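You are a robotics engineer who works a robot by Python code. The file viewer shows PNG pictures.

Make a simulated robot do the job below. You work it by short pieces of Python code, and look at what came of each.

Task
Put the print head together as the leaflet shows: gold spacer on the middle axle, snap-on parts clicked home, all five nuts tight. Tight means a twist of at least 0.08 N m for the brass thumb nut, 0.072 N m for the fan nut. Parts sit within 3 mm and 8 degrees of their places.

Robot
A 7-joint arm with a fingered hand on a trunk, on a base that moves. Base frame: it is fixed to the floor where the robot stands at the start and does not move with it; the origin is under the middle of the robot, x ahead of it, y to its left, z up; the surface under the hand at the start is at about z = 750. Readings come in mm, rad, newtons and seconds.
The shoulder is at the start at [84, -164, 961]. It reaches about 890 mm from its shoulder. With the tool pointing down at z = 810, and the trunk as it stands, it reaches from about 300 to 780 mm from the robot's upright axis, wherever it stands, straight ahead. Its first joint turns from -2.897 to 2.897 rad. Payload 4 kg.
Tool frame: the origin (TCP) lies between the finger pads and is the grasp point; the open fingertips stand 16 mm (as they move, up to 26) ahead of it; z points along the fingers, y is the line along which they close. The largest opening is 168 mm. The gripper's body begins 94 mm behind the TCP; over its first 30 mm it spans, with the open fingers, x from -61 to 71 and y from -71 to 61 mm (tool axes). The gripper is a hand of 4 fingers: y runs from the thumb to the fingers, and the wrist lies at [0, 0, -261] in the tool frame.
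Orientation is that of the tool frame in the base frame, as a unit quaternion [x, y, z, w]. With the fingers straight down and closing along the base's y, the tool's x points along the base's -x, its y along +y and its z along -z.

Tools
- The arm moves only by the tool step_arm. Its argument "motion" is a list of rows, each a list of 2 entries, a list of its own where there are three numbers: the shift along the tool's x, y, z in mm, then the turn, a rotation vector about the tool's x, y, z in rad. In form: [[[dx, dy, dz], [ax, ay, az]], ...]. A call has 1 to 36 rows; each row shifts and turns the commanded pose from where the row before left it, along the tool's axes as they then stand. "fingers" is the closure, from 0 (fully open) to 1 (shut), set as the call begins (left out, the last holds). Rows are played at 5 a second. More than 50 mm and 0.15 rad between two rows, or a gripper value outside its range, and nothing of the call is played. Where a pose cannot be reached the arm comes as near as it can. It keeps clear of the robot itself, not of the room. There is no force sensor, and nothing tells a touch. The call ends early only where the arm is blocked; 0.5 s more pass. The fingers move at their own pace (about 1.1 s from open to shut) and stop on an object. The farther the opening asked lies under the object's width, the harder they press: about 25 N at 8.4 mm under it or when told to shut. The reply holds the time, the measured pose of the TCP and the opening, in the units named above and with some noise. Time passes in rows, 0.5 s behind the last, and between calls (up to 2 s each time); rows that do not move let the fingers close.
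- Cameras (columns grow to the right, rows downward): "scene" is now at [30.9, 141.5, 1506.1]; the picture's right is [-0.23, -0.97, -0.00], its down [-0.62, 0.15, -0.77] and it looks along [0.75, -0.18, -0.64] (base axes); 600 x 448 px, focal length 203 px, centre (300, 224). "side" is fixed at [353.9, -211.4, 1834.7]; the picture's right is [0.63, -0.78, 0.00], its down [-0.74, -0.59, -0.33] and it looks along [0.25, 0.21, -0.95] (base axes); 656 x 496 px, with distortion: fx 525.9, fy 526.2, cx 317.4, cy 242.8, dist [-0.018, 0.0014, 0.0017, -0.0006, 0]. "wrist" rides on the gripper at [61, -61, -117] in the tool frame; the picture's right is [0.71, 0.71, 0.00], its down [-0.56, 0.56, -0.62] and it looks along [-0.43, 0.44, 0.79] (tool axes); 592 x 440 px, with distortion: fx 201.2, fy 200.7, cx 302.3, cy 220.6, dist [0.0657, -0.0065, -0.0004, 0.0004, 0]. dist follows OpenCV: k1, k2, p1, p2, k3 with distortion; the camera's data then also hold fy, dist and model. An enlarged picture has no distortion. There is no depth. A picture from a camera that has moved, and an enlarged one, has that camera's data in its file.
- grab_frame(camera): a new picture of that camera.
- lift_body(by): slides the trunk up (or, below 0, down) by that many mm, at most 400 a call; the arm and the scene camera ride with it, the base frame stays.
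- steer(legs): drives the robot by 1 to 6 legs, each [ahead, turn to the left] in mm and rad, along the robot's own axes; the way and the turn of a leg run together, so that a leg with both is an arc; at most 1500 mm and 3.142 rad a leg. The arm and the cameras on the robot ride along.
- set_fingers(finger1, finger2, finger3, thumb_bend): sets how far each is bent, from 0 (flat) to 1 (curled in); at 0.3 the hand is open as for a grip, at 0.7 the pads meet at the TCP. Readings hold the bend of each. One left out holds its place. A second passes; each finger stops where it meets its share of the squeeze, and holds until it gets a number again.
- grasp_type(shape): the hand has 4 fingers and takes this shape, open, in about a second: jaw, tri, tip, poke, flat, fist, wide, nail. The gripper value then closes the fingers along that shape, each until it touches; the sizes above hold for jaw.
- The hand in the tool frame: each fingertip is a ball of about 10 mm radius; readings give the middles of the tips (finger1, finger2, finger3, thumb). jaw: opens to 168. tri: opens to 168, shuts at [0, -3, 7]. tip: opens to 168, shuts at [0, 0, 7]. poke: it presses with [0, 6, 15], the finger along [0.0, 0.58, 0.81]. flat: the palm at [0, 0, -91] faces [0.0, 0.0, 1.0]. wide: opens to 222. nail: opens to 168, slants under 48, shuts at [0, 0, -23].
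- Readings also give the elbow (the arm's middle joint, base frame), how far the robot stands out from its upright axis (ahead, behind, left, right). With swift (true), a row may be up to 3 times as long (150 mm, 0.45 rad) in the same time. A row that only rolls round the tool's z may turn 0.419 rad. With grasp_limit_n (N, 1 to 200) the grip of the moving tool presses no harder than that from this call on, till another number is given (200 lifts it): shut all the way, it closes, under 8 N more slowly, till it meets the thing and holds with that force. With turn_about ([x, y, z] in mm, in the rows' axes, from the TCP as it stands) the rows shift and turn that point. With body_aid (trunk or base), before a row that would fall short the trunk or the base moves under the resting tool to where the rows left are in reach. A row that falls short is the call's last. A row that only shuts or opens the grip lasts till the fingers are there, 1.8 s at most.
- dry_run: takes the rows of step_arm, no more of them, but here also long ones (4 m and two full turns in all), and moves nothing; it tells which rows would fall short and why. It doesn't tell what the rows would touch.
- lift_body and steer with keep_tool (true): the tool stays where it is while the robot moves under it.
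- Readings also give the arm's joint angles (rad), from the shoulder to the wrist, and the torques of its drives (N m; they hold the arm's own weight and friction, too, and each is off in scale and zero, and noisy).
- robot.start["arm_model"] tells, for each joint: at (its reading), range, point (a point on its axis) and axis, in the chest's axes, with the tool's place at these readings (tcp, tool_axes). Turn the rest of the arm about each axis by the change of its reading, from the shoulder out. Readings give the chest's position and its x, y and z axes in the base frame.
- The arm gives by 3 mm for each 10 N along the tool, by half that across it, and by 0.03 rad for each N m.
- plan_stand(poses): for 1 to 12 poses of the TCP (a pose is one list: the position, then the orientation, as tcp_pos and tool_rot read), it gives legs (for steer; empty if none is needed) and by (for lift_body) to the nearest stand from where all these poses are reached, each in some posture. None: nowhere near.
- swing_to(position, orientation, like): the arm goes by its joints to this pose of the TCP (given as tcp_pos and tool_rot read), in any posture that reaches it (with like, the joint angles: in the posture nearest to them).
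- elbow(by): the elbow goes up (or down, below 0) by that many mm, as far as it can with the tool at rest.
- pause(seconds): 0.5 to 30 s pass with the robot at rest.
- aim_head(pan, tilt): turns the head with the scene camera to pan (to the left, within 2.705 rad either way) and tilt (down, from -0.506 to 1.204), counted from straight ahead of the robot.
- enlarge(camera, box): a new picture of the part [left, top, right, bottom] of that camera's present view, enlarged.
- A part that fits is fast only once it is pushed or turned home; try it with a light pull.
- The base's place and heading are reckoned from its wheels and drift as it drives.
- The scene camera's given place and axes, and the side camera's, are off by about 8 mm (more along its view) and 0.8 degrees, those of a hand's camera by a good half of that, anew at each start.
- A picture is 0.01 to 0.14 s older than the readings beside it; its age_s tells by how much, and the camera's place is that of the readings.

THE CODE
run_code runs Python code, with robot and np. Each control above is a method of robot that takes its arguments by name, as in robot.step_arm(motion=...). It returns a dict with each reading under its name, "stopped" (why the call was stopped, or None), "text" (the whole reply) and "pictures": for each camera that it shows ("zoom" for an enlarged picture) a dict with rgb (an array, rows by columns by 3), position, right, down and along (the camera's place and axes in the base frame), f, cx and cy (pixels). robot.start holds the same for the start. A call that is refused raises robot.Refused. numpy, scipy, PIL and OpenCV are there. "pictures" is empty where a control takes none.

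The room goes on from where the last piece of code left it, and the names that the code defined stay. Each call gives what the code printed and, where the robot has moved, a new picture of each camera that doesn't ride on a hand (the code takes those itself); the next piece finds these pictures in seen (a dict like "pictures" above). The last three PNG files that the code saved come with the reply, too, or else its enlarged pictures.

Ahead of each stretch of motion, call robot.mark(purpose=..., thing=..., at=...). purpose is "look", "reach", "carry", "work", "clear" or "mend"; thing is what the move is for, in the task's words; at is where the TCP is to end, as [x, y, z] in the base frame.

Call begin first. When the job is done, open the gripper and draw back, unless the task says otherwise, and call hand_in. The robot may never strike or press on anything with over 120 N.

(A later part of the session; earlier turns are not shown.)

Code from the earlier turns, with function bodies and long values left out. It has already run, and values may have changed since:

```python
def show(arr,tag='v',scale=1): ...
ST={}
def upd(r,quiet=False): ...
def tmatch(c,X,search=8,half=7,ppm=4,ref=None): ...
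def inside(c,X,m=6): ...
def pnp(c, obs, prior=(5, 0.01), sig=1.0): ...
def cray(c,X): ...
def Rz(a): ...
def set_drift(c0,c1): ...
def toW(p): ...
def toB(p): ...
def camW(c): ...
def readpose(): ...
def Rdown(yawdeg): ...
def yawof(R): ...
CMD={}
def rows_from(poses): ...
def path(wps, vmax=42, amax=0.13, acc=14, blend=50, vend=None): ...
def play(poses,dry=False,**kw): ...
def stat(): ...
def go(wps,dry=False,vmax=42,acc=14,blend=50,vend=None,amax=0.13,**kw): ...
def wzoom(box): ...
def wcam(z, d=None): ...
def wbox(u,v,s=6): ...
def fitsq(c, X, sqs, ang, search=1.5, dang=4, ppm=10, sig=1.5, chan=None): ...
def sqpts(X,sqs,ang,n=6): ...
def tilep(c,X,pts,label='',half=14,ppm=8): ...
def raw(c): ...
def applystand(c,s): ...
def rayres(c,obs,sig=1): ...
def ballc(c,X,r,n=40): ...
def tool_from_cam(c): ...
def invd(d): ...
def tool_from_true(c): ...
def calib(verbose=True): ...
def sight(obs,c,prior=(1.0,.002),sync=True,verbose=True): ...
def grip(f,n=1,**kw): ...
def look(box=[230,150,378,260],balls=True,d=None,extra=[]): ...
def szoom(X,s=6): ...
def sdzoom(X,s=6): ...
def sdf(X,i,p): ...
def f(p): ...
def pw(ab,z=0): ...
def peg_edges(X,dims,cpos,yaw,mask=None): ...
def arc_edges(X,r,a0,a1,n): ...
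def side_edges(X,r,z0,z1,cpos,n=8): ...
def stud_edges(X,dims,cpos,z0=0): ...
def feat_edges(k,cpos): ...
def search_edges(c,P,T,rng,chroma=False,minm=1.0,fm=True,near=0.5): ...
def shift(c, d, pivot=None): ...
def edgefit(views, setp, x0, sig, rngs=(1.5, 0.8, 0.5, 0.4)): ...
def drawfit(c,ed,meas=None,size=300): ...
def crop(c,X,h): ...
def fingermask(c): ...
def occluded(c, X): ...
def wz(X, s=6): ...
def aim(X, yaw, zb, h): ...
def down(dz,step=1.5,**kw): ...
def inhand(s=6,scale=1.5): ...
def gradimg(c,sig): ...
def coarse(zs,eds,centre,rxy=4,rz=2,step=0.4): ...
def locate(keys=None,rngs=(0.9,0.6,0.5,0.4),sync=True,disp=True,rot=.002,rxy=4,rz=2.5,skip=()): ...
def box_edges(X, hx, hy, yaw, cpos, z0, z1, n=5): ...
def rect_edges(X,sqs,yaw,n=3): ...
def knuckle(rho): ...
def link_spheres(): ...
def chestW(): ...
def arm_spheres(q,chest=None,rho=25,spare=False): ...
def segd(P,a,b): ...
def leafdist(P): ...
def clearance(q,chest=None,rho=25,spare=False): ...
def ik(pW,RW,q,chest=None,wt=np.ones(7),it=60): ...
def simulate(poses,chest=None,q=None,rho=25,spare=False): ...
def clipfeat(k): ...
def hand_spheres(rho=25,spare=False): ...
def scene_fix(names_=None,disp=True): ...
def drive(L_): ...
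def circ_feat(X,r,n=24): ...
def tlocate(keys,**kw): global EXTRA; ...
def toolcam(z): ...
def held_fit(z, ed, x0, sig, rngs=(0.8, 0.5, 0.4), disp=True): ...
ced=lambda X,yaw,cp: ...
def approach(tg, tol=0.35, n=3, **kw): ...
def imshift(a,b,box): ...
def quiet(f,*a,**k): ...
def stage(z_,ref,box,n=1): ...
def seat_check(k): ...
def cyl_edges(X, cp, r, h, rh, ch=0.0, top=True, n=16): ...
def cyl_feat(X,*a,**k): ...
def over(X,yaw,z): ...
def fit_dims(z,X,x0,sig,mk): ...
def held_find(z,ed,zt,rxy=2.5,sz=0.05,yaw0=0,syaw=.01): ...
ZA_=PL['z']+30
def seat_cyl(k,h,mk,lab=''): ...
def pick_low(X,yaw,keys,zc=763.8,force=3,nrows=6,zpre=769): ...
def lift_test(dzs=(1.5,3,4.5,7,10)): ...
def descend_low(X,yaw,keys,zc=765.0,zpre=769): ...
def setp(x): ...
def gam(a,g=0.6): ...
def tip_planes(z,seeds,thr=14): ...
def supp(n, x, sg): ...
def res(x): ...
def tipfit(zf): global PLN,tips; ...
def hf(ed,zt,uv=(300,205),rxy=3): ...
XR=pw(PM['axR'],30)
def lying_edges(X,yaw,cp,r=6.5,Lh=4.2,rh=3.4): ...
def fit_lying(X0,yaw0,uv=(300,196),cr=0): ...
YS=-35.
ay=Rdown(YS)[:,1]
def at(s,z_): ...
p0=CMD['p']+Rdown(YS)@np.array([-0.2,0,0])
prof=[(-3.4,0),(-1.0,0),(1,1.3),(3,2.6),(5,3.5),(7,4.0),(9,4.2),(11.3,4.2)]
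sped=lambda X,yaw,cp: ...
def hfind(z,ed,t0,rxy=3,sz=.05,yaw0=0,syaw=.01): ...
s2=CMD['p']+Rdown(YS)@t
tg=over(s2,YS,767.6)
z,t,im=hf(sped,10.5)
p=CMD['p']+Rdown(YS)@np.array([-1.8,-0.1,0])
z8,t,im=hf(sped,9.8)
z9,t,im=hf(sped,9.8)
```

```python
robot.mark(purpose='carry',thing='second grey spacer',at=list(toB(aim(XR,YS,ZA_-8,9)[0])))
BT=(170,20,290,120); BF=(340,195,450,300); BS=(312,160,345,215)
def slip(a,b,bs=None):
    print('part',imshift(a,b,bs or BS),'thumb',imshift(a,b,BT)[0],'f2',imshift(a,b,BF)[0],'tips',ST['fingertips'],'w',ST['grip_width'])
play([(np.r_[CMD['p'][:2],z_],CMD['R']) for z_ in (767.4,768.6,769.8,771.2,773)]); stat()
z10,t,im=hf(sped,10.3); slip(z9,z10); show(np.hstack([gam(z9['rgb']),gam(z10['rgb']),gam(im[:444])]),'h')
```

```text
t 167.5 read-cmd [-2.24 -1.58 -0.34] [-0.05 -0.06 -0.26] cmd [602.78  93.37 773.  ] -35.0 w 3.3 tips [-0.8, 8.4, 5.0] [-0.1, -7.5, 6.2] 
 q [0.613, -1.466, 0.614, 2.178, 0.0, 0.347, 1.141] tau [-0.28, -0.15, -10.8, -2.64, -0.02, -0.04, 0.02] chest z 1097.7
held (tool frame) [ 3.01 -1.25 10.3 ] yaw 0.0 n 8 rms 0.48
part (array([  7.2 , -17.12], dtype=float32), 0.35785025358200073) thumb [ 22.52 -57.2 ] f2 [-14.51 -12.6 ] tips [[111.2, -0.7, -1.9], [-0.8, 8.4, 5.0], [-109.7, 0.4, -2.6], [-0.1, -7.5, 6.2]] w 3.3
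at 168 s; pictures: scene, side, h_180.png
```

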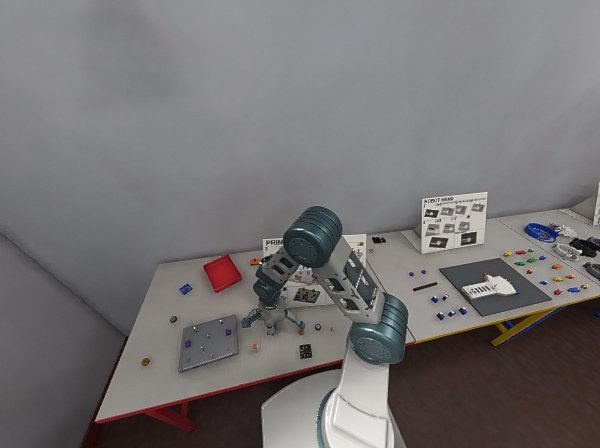

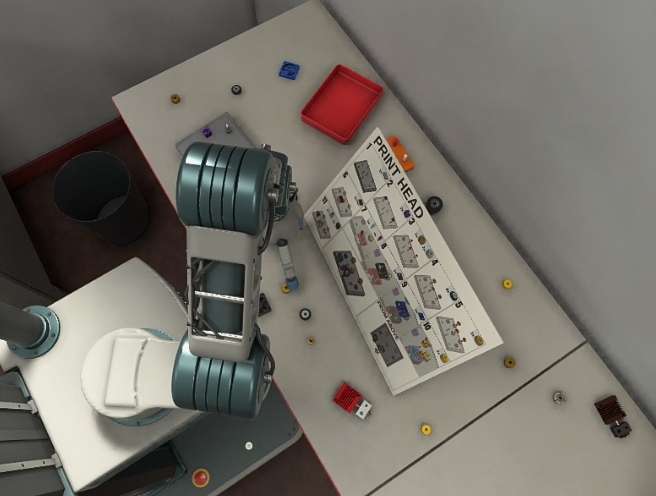

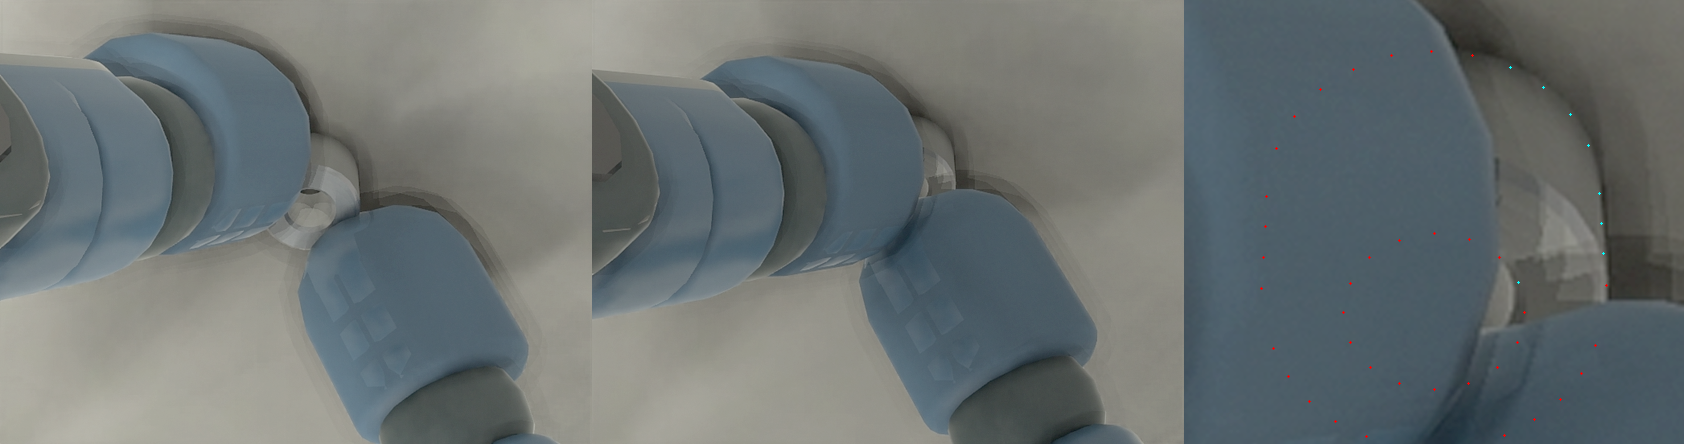

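```python
print(ST['bend'],ST['fingertips']); print(ST['text'])
print({k:(v if k!='arm_model' and k!='pictures' and k!='text' else '...') for k,v in robot.start.items()})
```

```text
[0.17, 0.71, 0.17, 0.71] [[111.2, -0.7, -1.9], [-0.8, 8.4, 5.0], [-109.7, 0.4, -2.6], [-0.1, -7.5, 6.2]]
time_s: 167.5
tcp_pos: [600.2, 95.5, 773.7]
tool_rot: [0.888, 0.459, 0.0, 0.001]
grip_width: 3.3
shape: tip
bend: [0.17, 0.71, 0.17, 0.71]
fingertips: [[111.2, -0.7, -1.9], [-0.8, 8.4, 5.0], [-109.7, 0.4, -2.6], [-0.1, -7.5, 6.2]]
joint angles: [0.613, -1.466, 0.614, 2.178, 0.0, 0.347, 1.141]
joint torques: [-0.28, -0.15, -10.8, -2.64, -0.02, -0.04, 0.02]
elbow: [486.1, 30.1, 1288.9]
joints allow a turn about the tool's z of: [1.745, -4.014]
trunk travel left (down, up): [-585.0, 5.0]
robot x, y, heading: [176.0, 89.8, -0.331]
stands out: [464.0, 263.0, 267.0, 267.0]
chest position: [177.3, 93.1, 1097.7]
chest axes: [[0.9469, -0.3214, -0.0001], [0.3214, 0.9469, -0.0001], [0.0001, 0.0001, 1.0]]
head pan, tilt: [-0.232, 0.688]
{'stopped': None, 'text': '...', 'time_s': 0.0, 'tcp_pos': [270.4, -275.7, 1071.7], 'tool_rot': [0.0, 1.0, 0.0, -0.001], 'grip_width': 168.1, 'shape': 'jaw', 'bend': [0.3, 0.3, 0.3, 0.3], 'fingertips': [[93.4, -0.5, 6.8], [0.2, 93.0, 6.9], [-92.4, 0.5, 7.4], [-0.6, -93.1, 6.8]], 'joint angles': [1.426, -0.703, -0.37, 1.943, -0.555, 1.569, -1.738], 'joint torques': [-0.37, -0.1, -3.35, -5.85, 0.03, 0.01, 0.02], 'elbow': [39.5, -123.6, 1300.8], 'trunk travel left (down, up)': [-525.0, 65.0], 'robot x, y, heading': [-1.0, 1.5, 0.004], 'stands out': [375.0, 255.0, 267.0, 381.0], 'chest position': [1.0, 0.9, 1040.6], 'chest axes': [[1.0, 0.0, 0.0], [0.0, 1.0, 0.0], [0.0, 0.0, 1.0]], 'head pan, tilt': [-0.232, 0.688], 'pictures': '...', 'arm_model': '...'}
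at 168 s; pictures: none, as the robot has not moved
```

```python
robot.mark(purpose='mend',thing='second grey spacer',at=list(toB(np.r_[CMD['p'][:2],767])))
play([(np.r_[CMD['p'][:2],z_],CMD['R']) for z_ in (776,781)],fingers=0.8,grasp_limit_n=25)
r=upd(robot.set_fingers(finger1=0.65,finger3=0.65,finger2=0.52,thumb_bend=0.52)); stat(); print(ST['fingertips'],ST['bend'],ST['shape'])
z=wzoom(wbox(300,196,6)); t,_,im=hfind(z,sped,(0,0,23.2),rxy=4); w=robot.grab_frame(camera='wrist')['pictures']['wrist']
show(np.hstack([gam(w['rgb']),gam(z['rgb'])[:440],gam(im)[:440]]),'h')
```

```text
t 169.7 read-cmd [-0.35 -0.49  0.36] [-0.05 -0.06 -0.26] cmd [602.78  93.37 781.  ] -35.0 w 79.5 tips [-0.4, 47.6, 6.1] [-0.5, -46.9, 5.7] 
 q [0.613, -1.466, 0.585, 2.185, 0.0, 0.37, 1.141] tau [-0.4, 0.0, -10.85, -2.87, -0.02, -0.02, 0.01] chest z 1097.7
[[81.5, -0.6, 11.6], [-0.4, 47.6, 6.1], [-82.0, 0.1, 10.9], [-0.5, -46.9, 5.7]] [0.35, 0.52, 0.35, 0.52] fingers
held (tool frame) [ 1.26  0.84 23.21] yaw 0.0 n 46 rms 0.97
at 170 s; pictures: scene, side, h_181.png
```

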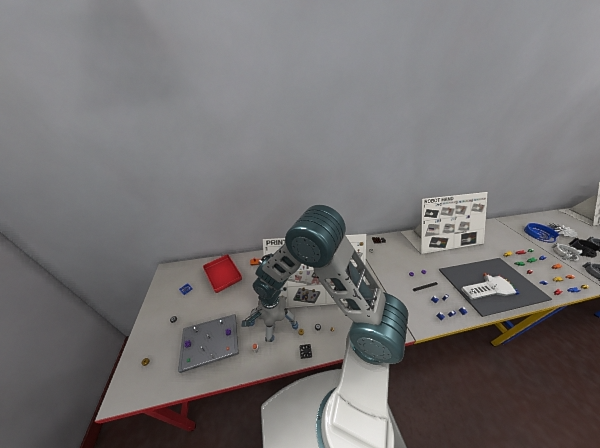

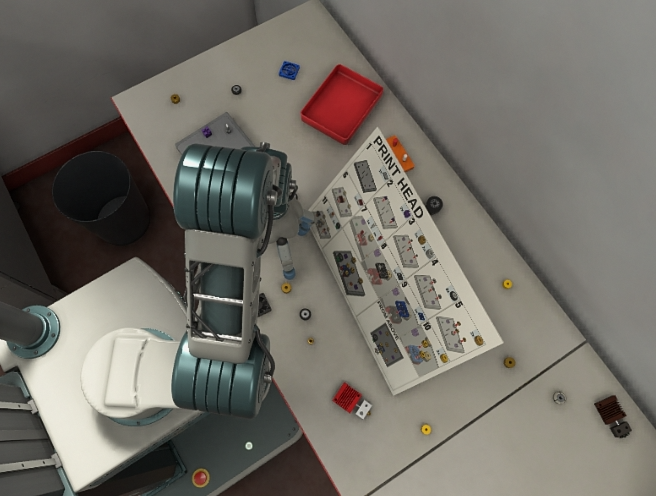

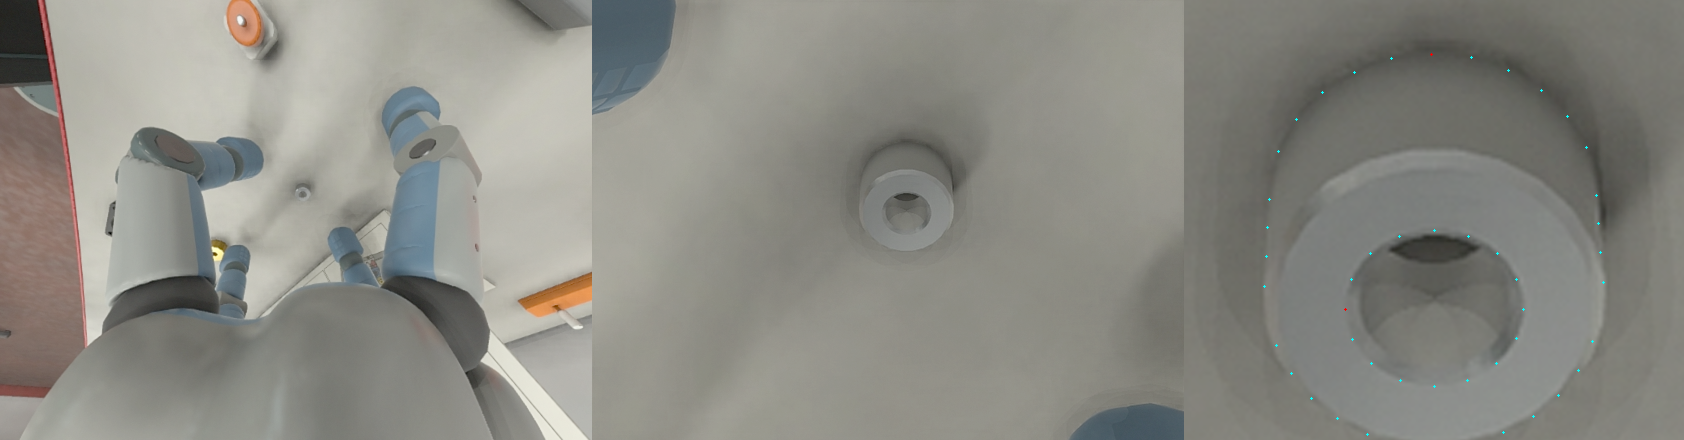

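```python
r=upd(robot.pause(seconds=1.0)); print(ST['time_s'],ST['fingertips'],ST['bend'],ST['shape'])
show(gam(robot.grab_frame(camera='wrist')['pictures']['wrist']['rgb']),'w')
```

```text
170.7 [[34.5, -0.2, 13.9], [-0.4, 47.6, 6.1], [-36.2, 0.8, 15.1], [-0.5, -46.9, 5.7]] [0.56, 0.52, 0.56, 0.52] fingers
at 171 s; pictures: scene, side, w_182.png
```

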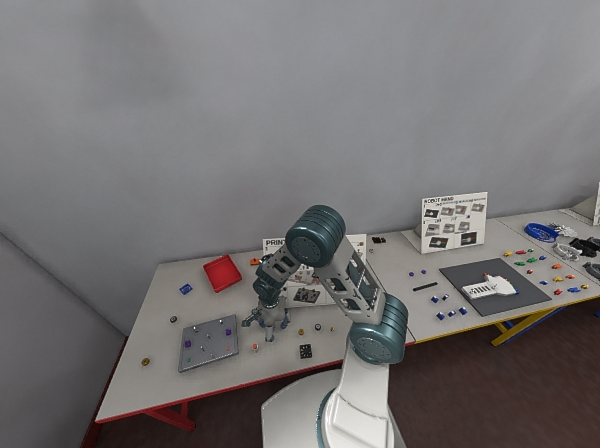

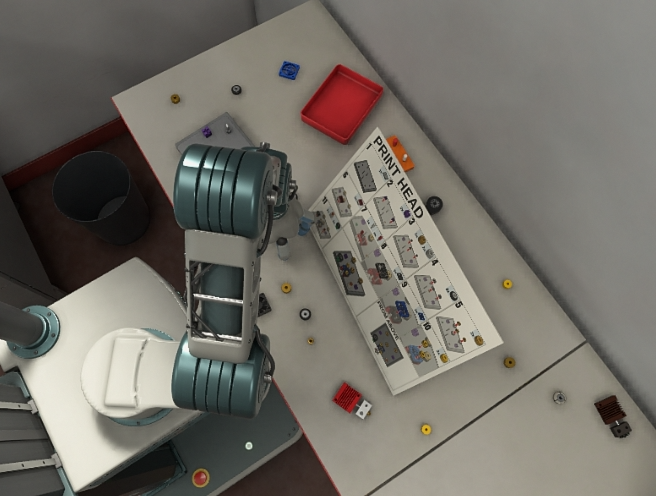

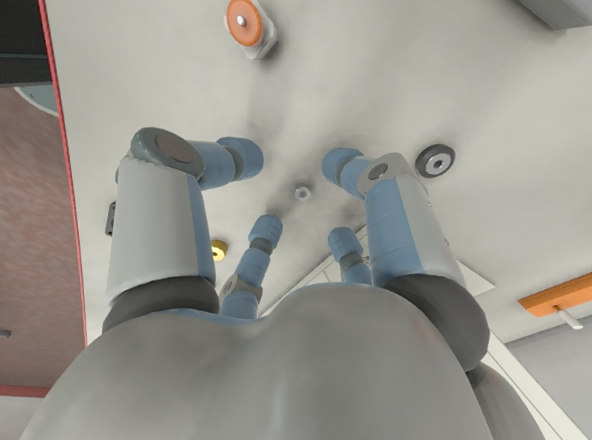

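```python
p=CMD['p']+Rdown(YS)@np.array([1.3,1.1,0])
play([(np.r_[CMD['p'][:2],780.5],CMD['R'])]+[(np.r_[p[:2],z_],CMD['R']) for z_ in (779,775,771,768.5)]); stat(); print(ST['fingertips'],ST['bend'],readpose()[0])
z,t,im=hf(sped,11.0); show(np.hstack([gam(z['rgb']),gam(im[:444])]),'h',1.3)
```

```text
t 172.3 read-cmd [-0.99 -1.01  0.46] [-0.05 -0.06 -0.26] cmd [604.43  93.81 768.5 ] -35.0 w 36.2 tips [-0.4, 47.6, 6.1] [-0.5, -46.9, 5.7] 
 q [0.651, -1.504, 0.651, 2.14, 0.0, 0.349, 1.141] tau [-0.87, 0.33, -11.39, -3.01, -0.06, -0.08, 0.0] chest z 1099.4
[[20.4, 0.4, 7.6], [-0.4, 47.6, 6.1], [-20.4, 0.2, 7.0], [-0.5, -46.9, 5.7]] [0.65, 0.52, 0.65, 0.52] [603.44  92.8  768.96]
held (tool frame) [ 0.51 -0.26 11.  ] yaw 0.0 n 40 rms 0.72
at 172 s; pictures: scene, side, h_183.png
```

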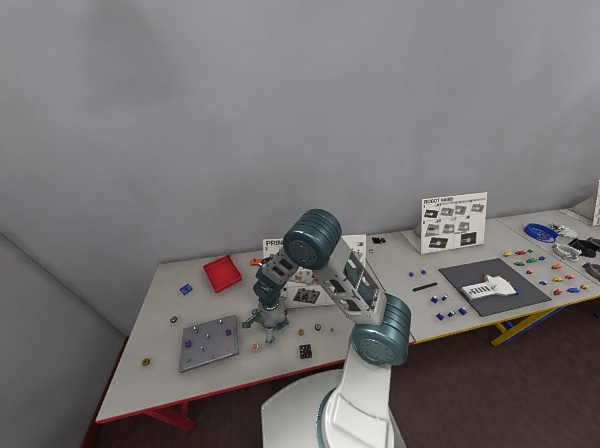

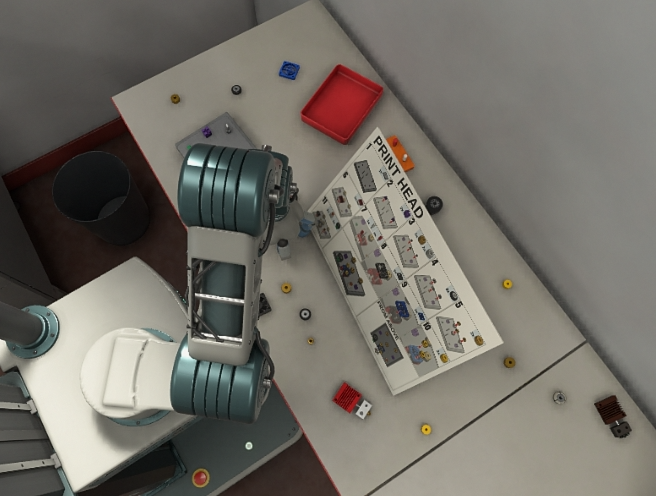

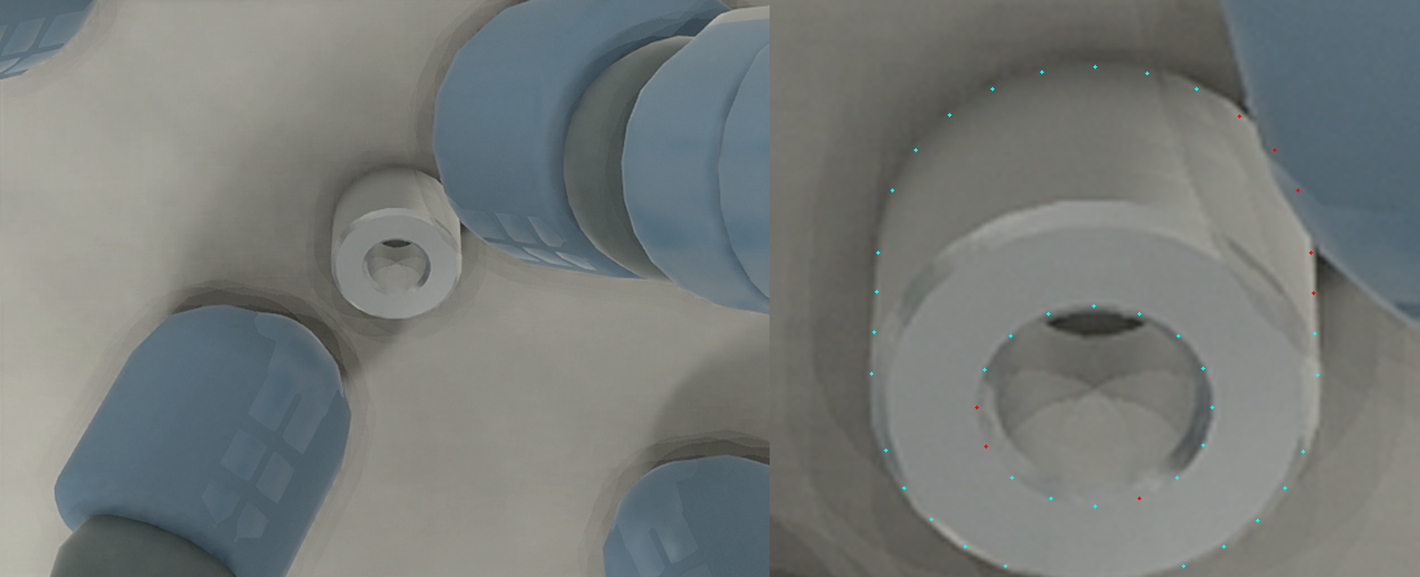

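```python
p=CMD['p']+Rdown(YS)@np.array([0.3,0,0])
play([(np.r_[p[:2],z_],CMD['R']) for z_ in (767.3,766.4)],grasp_limit_n=6); stat()
r=upd(robot.set_fingers(finger1=0.705,finger3=0.705)); print(ST['fingertips'],ST['bend'],ST['joint torques'])
za=wzoom(wbox(300,205,6))
r=upd(robot.set_fingers(finger1=0.85,finger3=0.85)); print(ST['fingertips'],ST['bend'],ST['joint torques'])
zb=wzoom(wbox(300,205,6)); show(np.hstack([gam(z['rgb']),gam(za['rgb']),gam(zb['rgb'])]),'h')
```

```text
t 172.9 read-cmd [-2.16 -1.55  0.26] [-0.05 -0.06 -0.26] cmd [604.6   94.05 766.4 ] -35.0 w 36.2 tips [-0.4, 47.6, 6.1] [-0.5, -46.9, 5.7] 
 q [0.649, -1.503, 0.656, 2.138, 0.0, 0.347, 1.141] tau [-0.87, -0.04, -10.36, -2.69, -0.02, -0.1, 0.04] chest z 1099.4
[[18.5, -0.2, 7.1], [-0.4, 47.6, 6.1], [-17.6, 0.1, 6.9], [-0.5, -46.9, 5.7]] [0.66, 0.52, 0.66, 0.52] [-0.41, -0.16, -10.59, -2.29, -0.04, -0.01, 0.04]
[[14.7, 0.6, 5.4], [-0.4, 47.6, 6.1], [-14.1, -0.3, 5.6], [-0.3, -47.0, 6.6]] [0.68, 0.52, 0.68, 0.52] [-0.15, 0.15, -11.01, -2.65, -0.21, 0.1, -0.02]
at 175 s; pictures: scene, side, h_184.png
```

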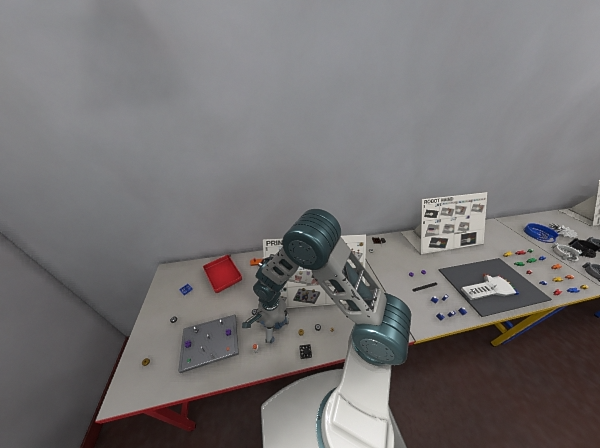

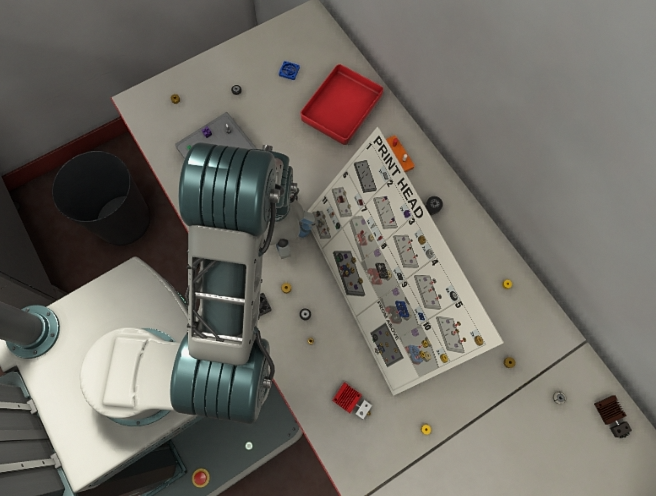

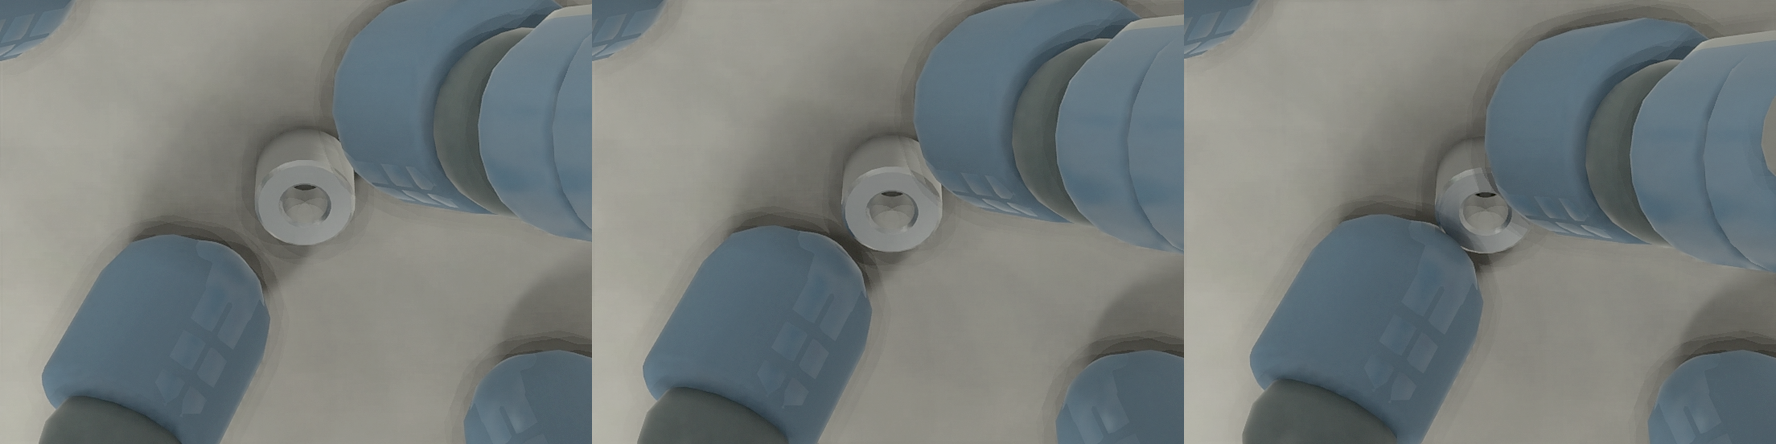

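```python
play([(np.r_[CMD['p'][:2],z_],CMD['R']) for z_ in (765.2,764.8,764.8)]); stat(); print(ST['fingertips'],ST['bend'])
zc=wzoom(wbox(300,205,6)); show(np.hstack([gam(zb['rgb']),gam(zc['rgb'])]),'h',1.5)
```

```text
t 175.9 read-cmd [-2.56 -1.16  1.76] [-0.05 -0.06 -0.26] cmd [604.6   94.05 764.8 ] -35.0 w 34.2 tips [-0.1, 47.3, 6.7] [-0.3, -47.0, 6.6] 
 q [0.649, -1.503, 0.656, 2.138, -0.002, 0.347, 1.141] tau [-0.23, 0.53, -10.0, -2.45, 0.09, -0.1, -0.04] chest z 1099.5
[[13.8, 0.1, 4.8], [-0.1, 47.3, 6.7], [-12.9, -0.3, 4.4], [-0.3, -47.0, 6.6]] [0.69, 0.52, 0.69, 0.53]
at 176 s; pictures: scene, side, h_185.png
```

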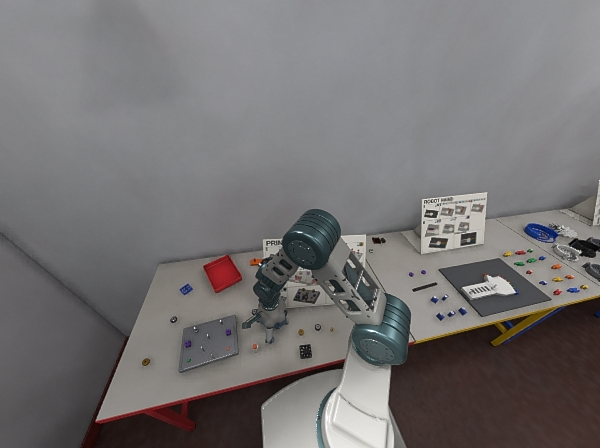

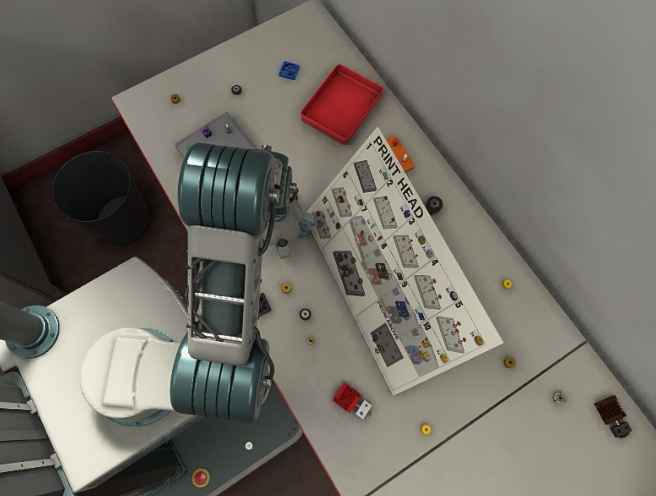

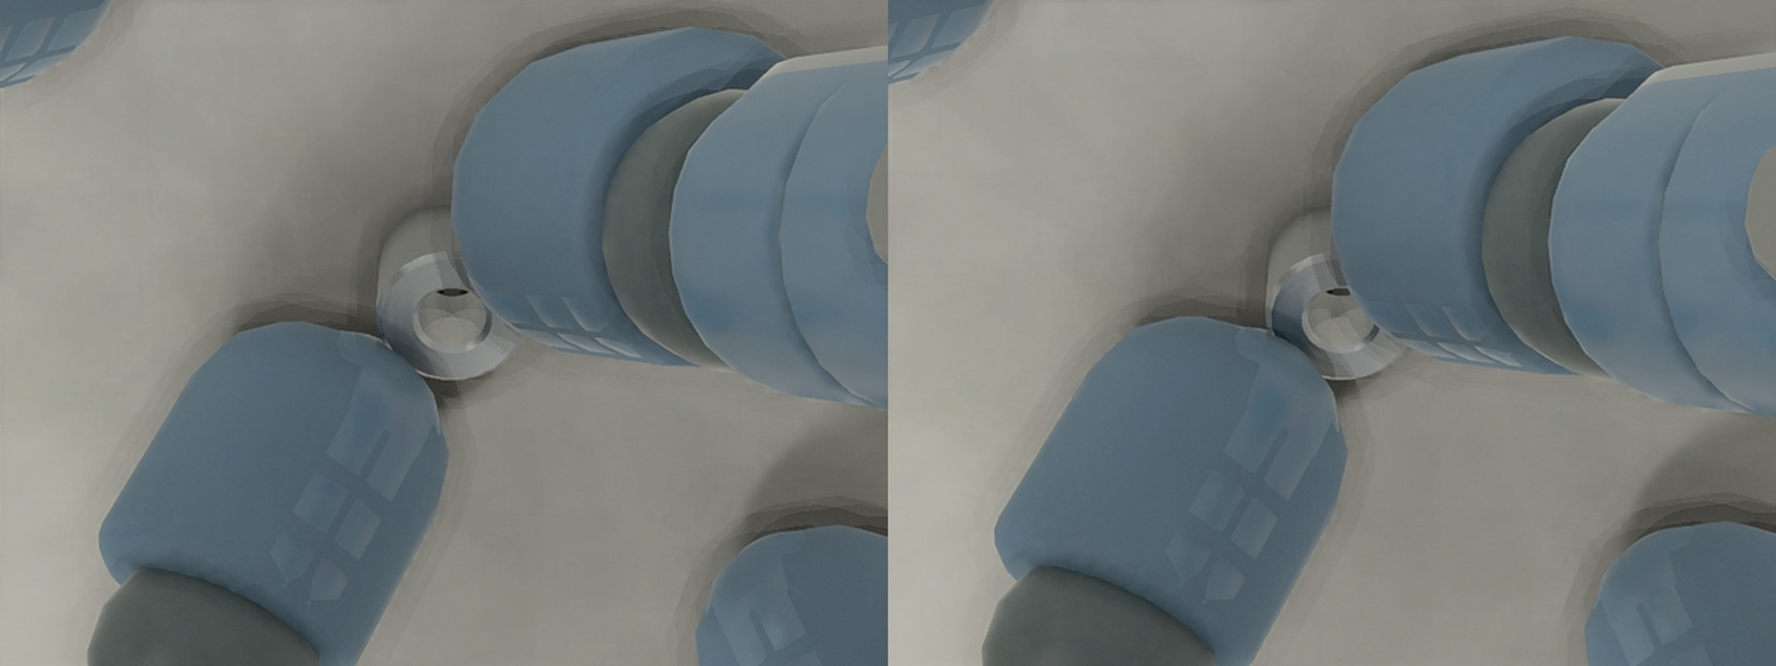

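```python
ims=[]
for i in range(2):
    upd(robot.pause(seconds=1.0)); print(ST['time_s'],ST['fingertips'],ST['bend'],ST['joint torques'],ST['grip_width']); zd=wzoom(wbox(300,205,6)); ims.append(gam(zd['rgb']))
show(np.hstack([gam(zc['rgb'])]+ims),'h')
```

```text
176.9 [[13.5, 0.0, 4.9], [-0.1, 47.3, 6.7], [-12.9, -0.3, 4.4], [-0.3, -47.0, 6.6]] [0.69, 0.52, 0.69, 0.53] [-0.32, 0.08, -9.79, -2.35, 0.14, -0.2, 0.03] 33.8
177.9 [[13.5, 0.0, 4.9], [-0.1, 47.3, 6.7], [-12.9, -0.3, 4.4], [-0.3, -47.0, 6.6]] [0.69, 0.52, 0.69, 0.53] [-0.24, -0.03, -9.86, -2.33, 0.13, -0.2, 0.01] 33.8
at 178 s; pictures: scene, side, h_186.png
```

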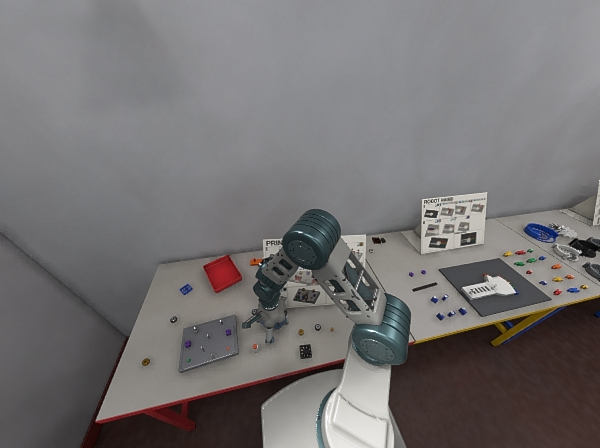

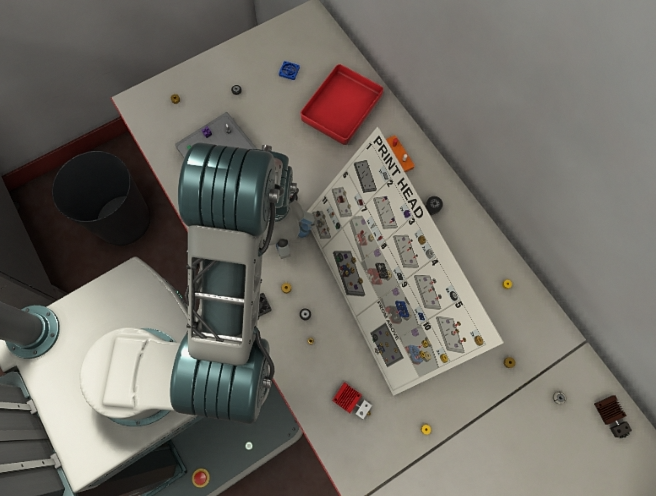

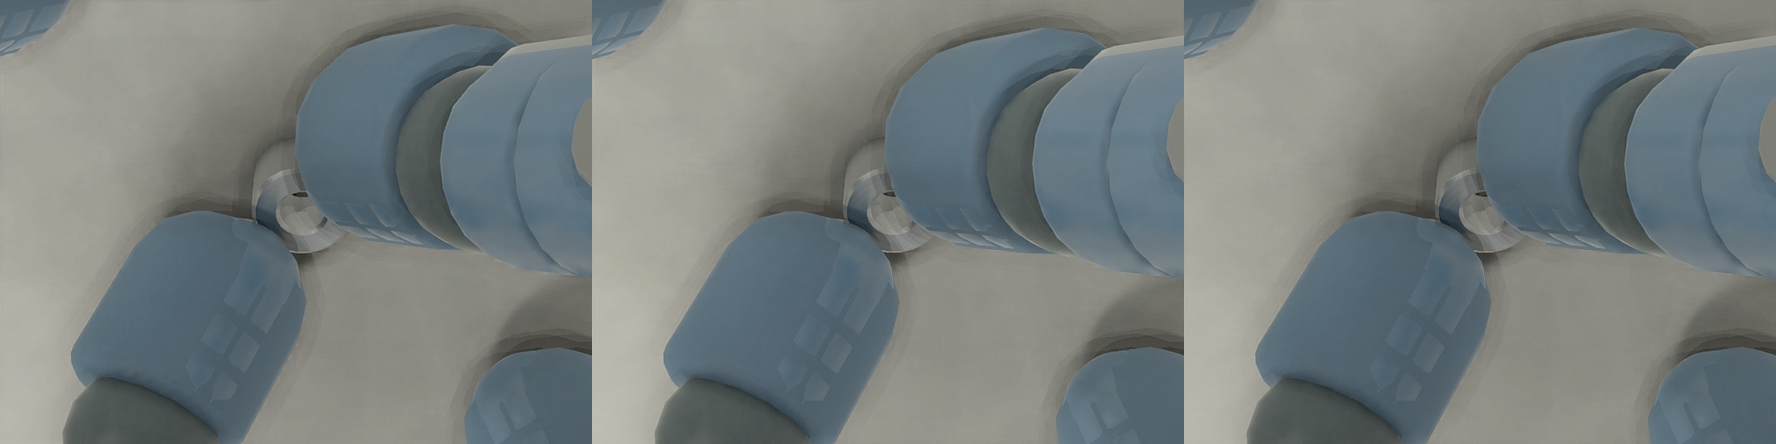

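```python
play([(np.r_[CMD['p'][:2],765.6],CMD['R'])],grasp_limit_n=16); print(ST['time_s'],ST['fingertips'],ST['bend'],ST['joint torques'])
ze=wzoom(wbox(300,205,6))
upd(robot.set_fingers(finger1=1.0,finger3=1.0)); print(ST['time_s'],ST['fingertips'],ST['bend'],ST['joint torques'],ST['grip_width'])
zf=wzoom(wbox(300,205,6)); show(np.hstack([gam(zd['rgb']),gam(ze['rgb']),gam(zf['rgb'])]),'h')
```

```text
178.6 [[13.5, 0.0, 4.9], [-0.1, 47.3, 6.7], [-13.9, -0.2, 4.3], [0.2, -48.2, 6.4]] [0.69, 0.52, 0.7, 0.51] [-1.1, -0.63, -10.38, -2.44, -0.35, -0.31, 0.01]
179.5 [[9.1, 0.3, 1.2], [0.0, 46.1, 6.3], [-8.1, -0.6, 1.0], [-0.2, -46.6, 7.0]] [0.71, 0.52, 0.72, 0.52] [-0.49, -0.06, -9.13, -1.78, -0.1, 0.11, 0.03] 32.7
at 180 s; pictures: scene, side, h_187.png
```

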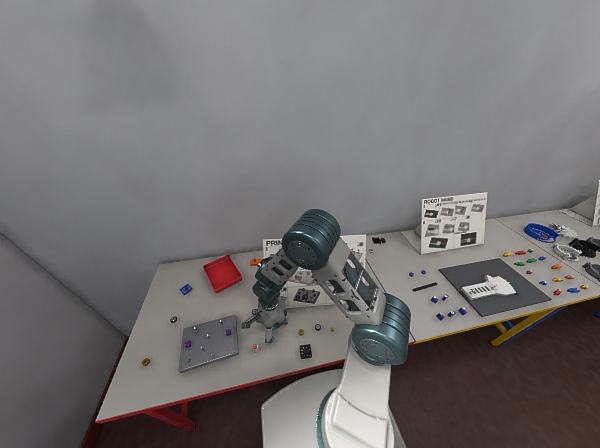

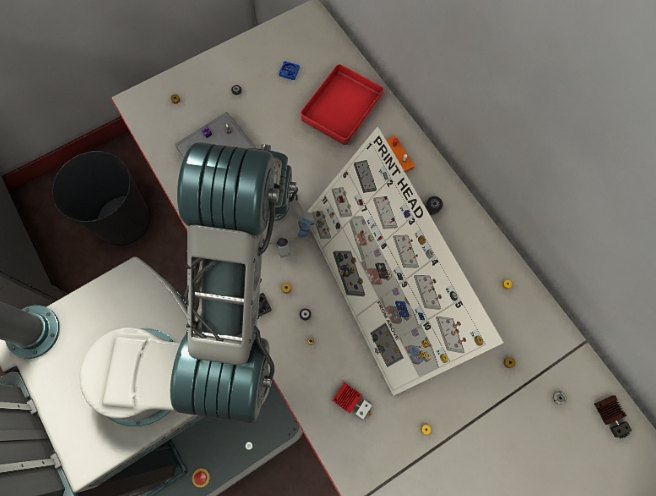

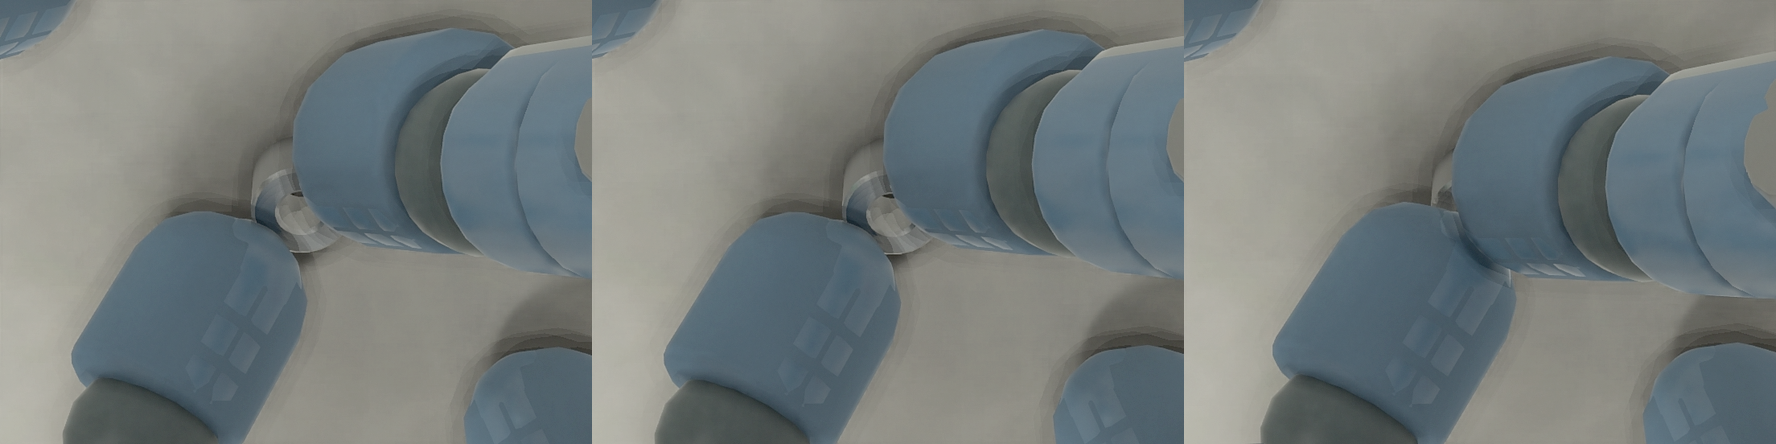

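```python
upd(robot.set_fingers(finger1=0.65,finger3=0.65)); print(ST['time_s'],ST['fingertips'],ST['bend'],ST['joint torques'])
play([(np.r_[CMD['p'][:2],z_],CMD['R']) for z_ in (767,768.3)],grasp_limit_n=8); stat()
z,t,im=hf(sped,11.0)
upd(robot.set_fingers(finger1=0.70,finger3=0.70)); print(ST['time_s'],ST['fingertips'],ST['bend'],ST['joint torques'])
za=wzoom(wbox(300,205,6))
play([(np.r_[CMD['p'][:2],z_],CMD['R']) for z_ in (767.2,766.2,765.6)]); stat(); print(ST['fingertips'],ST['bend'])
zb=wzoom(wbox(300,205,6)); show(np.hstack([gam(z['rgb']),gam(za['rgb']),gam(zb['rgb'])]),'h')
```

```text
180.6 [[19.4, -0.7, 3.2], [0.0, 46.1, 6.3], [-18.7, 0.4, 2.1], [0.1, -47.4, 6.0]] [0.66, 0.53, 0.68, 0.52] [-0.47, -0.28, -10.32, -1.78, -0.17, 0.11, 0.04]
t 181.5 read-cmd [-1.16 -1.65 -0.94] [-0.05 -0.06 -0.16] cmd [604.6   94.05 768.3 ] -35.0 w 37.5 tips [0.0, 46.1, 6.3] [0.1, -48.5, 7.1] 
 q [0.648, -1.503, 0.653, 2.138, 0.0, 0.349, 1.143] tau [-0.37, 0.17, -11.3, -2.98, -0.11, -0.08, 0.01] chest z 1099.3
held (tool frame) [-0.04  0.11 11.  ] yaw 0.0 n 39 rms 0.65
182.9 [[13.4, 0.2, 2.2], [0.0, 46.1, 6.3], [-12.8, 0.2, 2.4], [0.7, -46.7, 7.3]] [0.7, 0.52, 0.7, 0.52] [-0.32, -0.09, -11.43, -2.66, -0.04, -0.01, 0.02]
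t 184.0 read-cmd [-0.66 -0.65  1.66] [ 0.06 -0.27 -0.16] cmd [604.6   94.05 765.6 ] -35.0 w 33.6 tips [0.0, 46.1, 6.3] [0.7, -46.7, 7.3] 
 q [0.646, -1.501, 0.658, 2.138, 0.002, 0.344, 1.143] tau [-0.44, 0.05, -9.28, -1.95, -0.12, -0.08, 0.0] chest z 1099.5
[[10.9, 0.3, 4.2], [0.0, 46.1, 6.3], [-10.7, 0.1, 3.9], [0.7, -46.7, 7.3]] [0.7, 0.52, 0.7, 0.52]
at 184 s; pictures: scene, side, h_188.png
```

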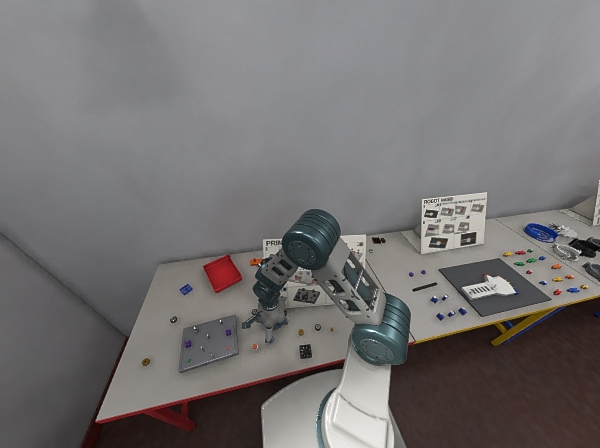

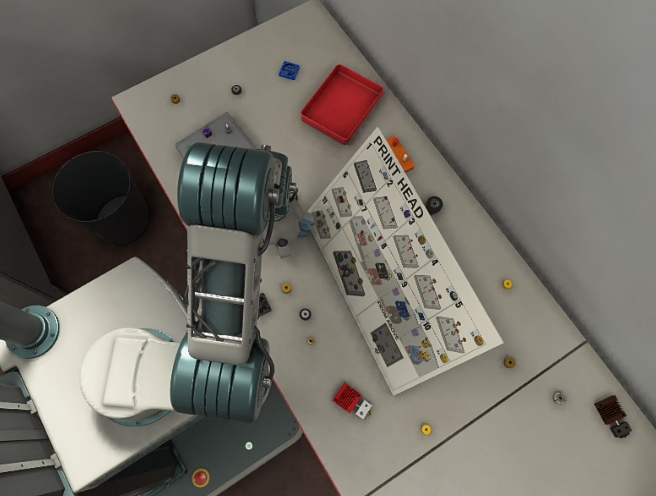

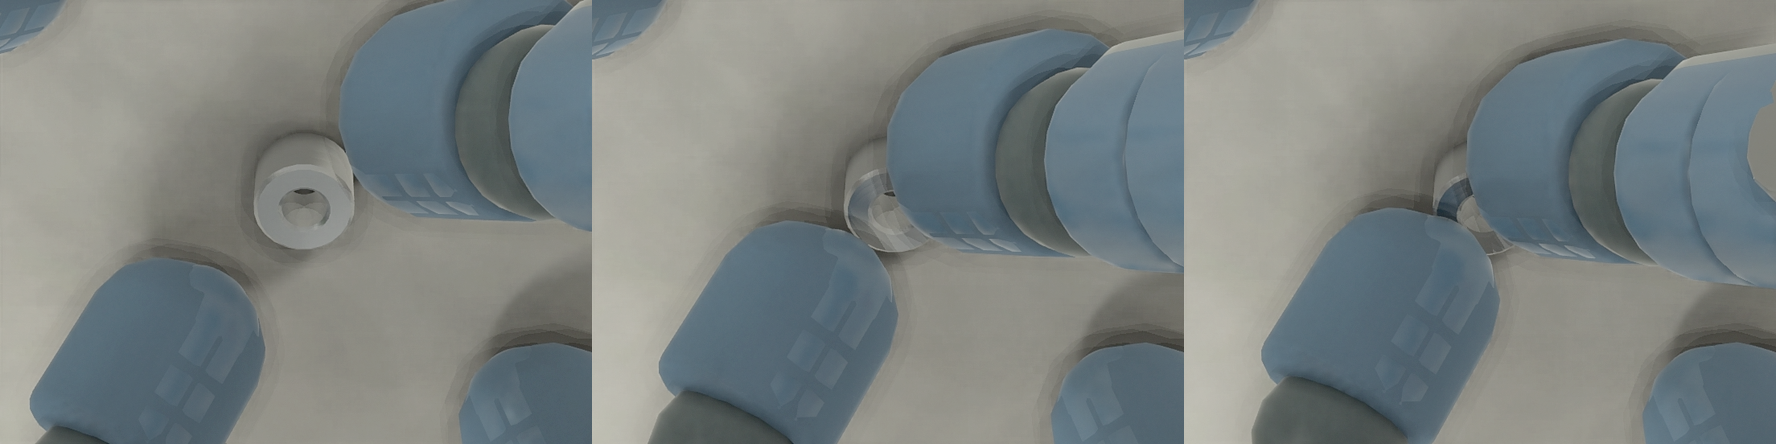

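```python
YS=-56.
s2=CMD['p']+Rdown(-35)@np.array([0,0.1,0]); s2[2]=757.8
upd(robot.set_fingers(finger1=0.64,finger3=0.64))
go([(np.r_[s2[:2],783],-42)],vmax=10,acc=8,grasp_limit_n=25)
go([over(s2,YS,782)],vmax=12,acc=6,fingers=0.87)
print(ST['fingertips'],ST['bend'],ST['shape'])
z=wzoom(wbox(300,196,6)); t,_,im=hfind(z,sped,(0,0,24.2),rxy=4); show(np.hstack([gam(z['rgb']),gam(im[:444])]),'h')
```

```text
t 185.9 read-cmd [ 0.85  0.09 -2.24] [-0.06 -0.31 -0.13] cmd [604.68  94.   783.  ] -42.0 w 37.1 tips [0.0, 46.1, 6.3] [0.7, -46.7, 7.3] 
 q [0.642, -1.499, 0.606, 2.15, 0.003, 0.382, 1.265] tau [0.07, 0.15, -11.51, -2.72, -0.03, 0.04, -0.02] chest z 1099.3
t 187.2 read-cmd [ 0.11  0.08 -0.84] [-0.21 -0.33 -0.1 ] cmd [604.82  93.61 782.  ] -56.0 w 21.8 tips [-0.1, 17.0, 5.4] [-0.5, -18.1, 6.1] 
 q [0.634, -1.489, 0.602, 2.159, 0.005, 0.379, 1.508] tau [0.09, -0.11, -10.88, -2.82, -0.03, -0.1, 0.01] chest z 1099.4
[[123.1, -0.3, -12.5], [-0.1, 17.0, 5.4], [-123.2, -0.1, -12.0], [-0.5, -18.1, 6.1]] [0.05, 0.67, 0.05, 0.65] tip
held (tool frame) [-0.43 -1.92 24.2 ] yaw 0.0 n 32 rms 0.42
at 187 s; pictures: scene, side, h_189.png
```

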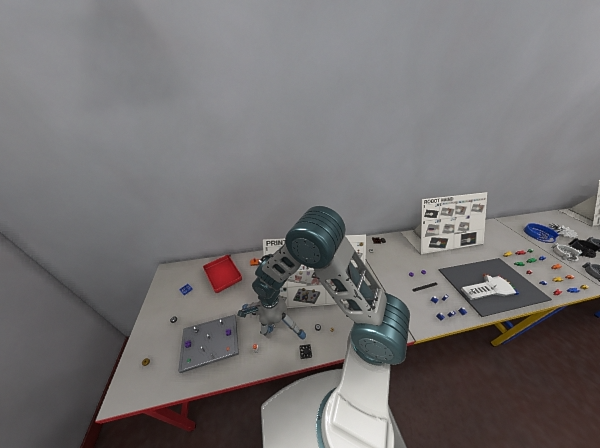

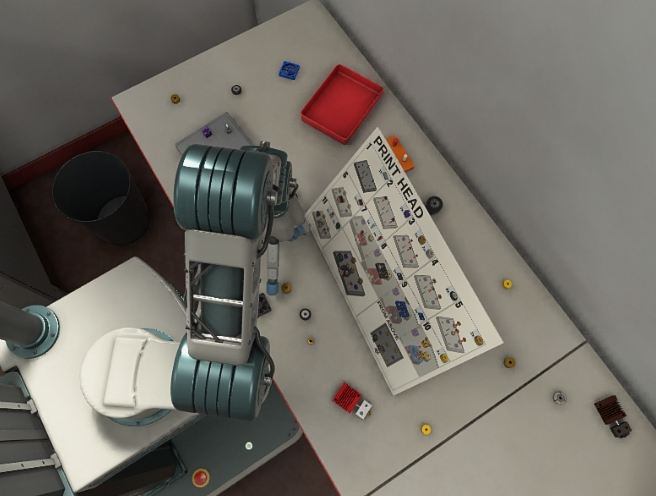

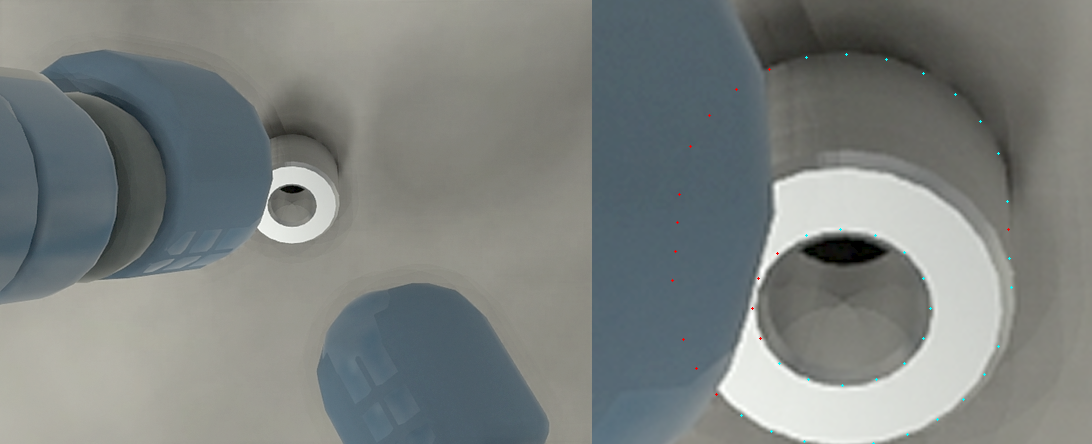

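```python
p=CMD['p']+Rdown(YS)@np.array([-0.4,-1.5,0])
play([(np.r_[p[:2],z_],CMD['R']) for z_ in (779,774,770,768.2)]); stat(); print(ST['fingertips'])
z,t,im=hf(sped,10.9); show(np.hstack([gam(z['rgb']),gam(im[:444])]),'h')
```

```text
t 188.5 read-cmd [ 1.28 -0.43  0.36] [-0.21 -0.33 -0.1 ] cmd [603.65  94.63 768.2 ] -56.0 w 20.4 tips [-0.3, 20.2, 7.0] [0.4, -19.5, 7.5] 
 q [0.628, -1.487, 0.642, 2.154, 0.005, 0.342, 1.51] tau [-0.04, -0.46, -11.49, -2.5, 0.01, -0.08, 0.07] chest z 1099.4
[[124.0, 0.2, -12.8], [-0.3, 20.2, 7.0], [-123.3, -0.5, -12.8], [0.4, -19.5, 7.5]]
held (tool frame) [ 0.32 -0.71 10.91] yaw 0.0 n 44 rms 0.66
at 189 s; pictures: scene, side, h_190.png
```

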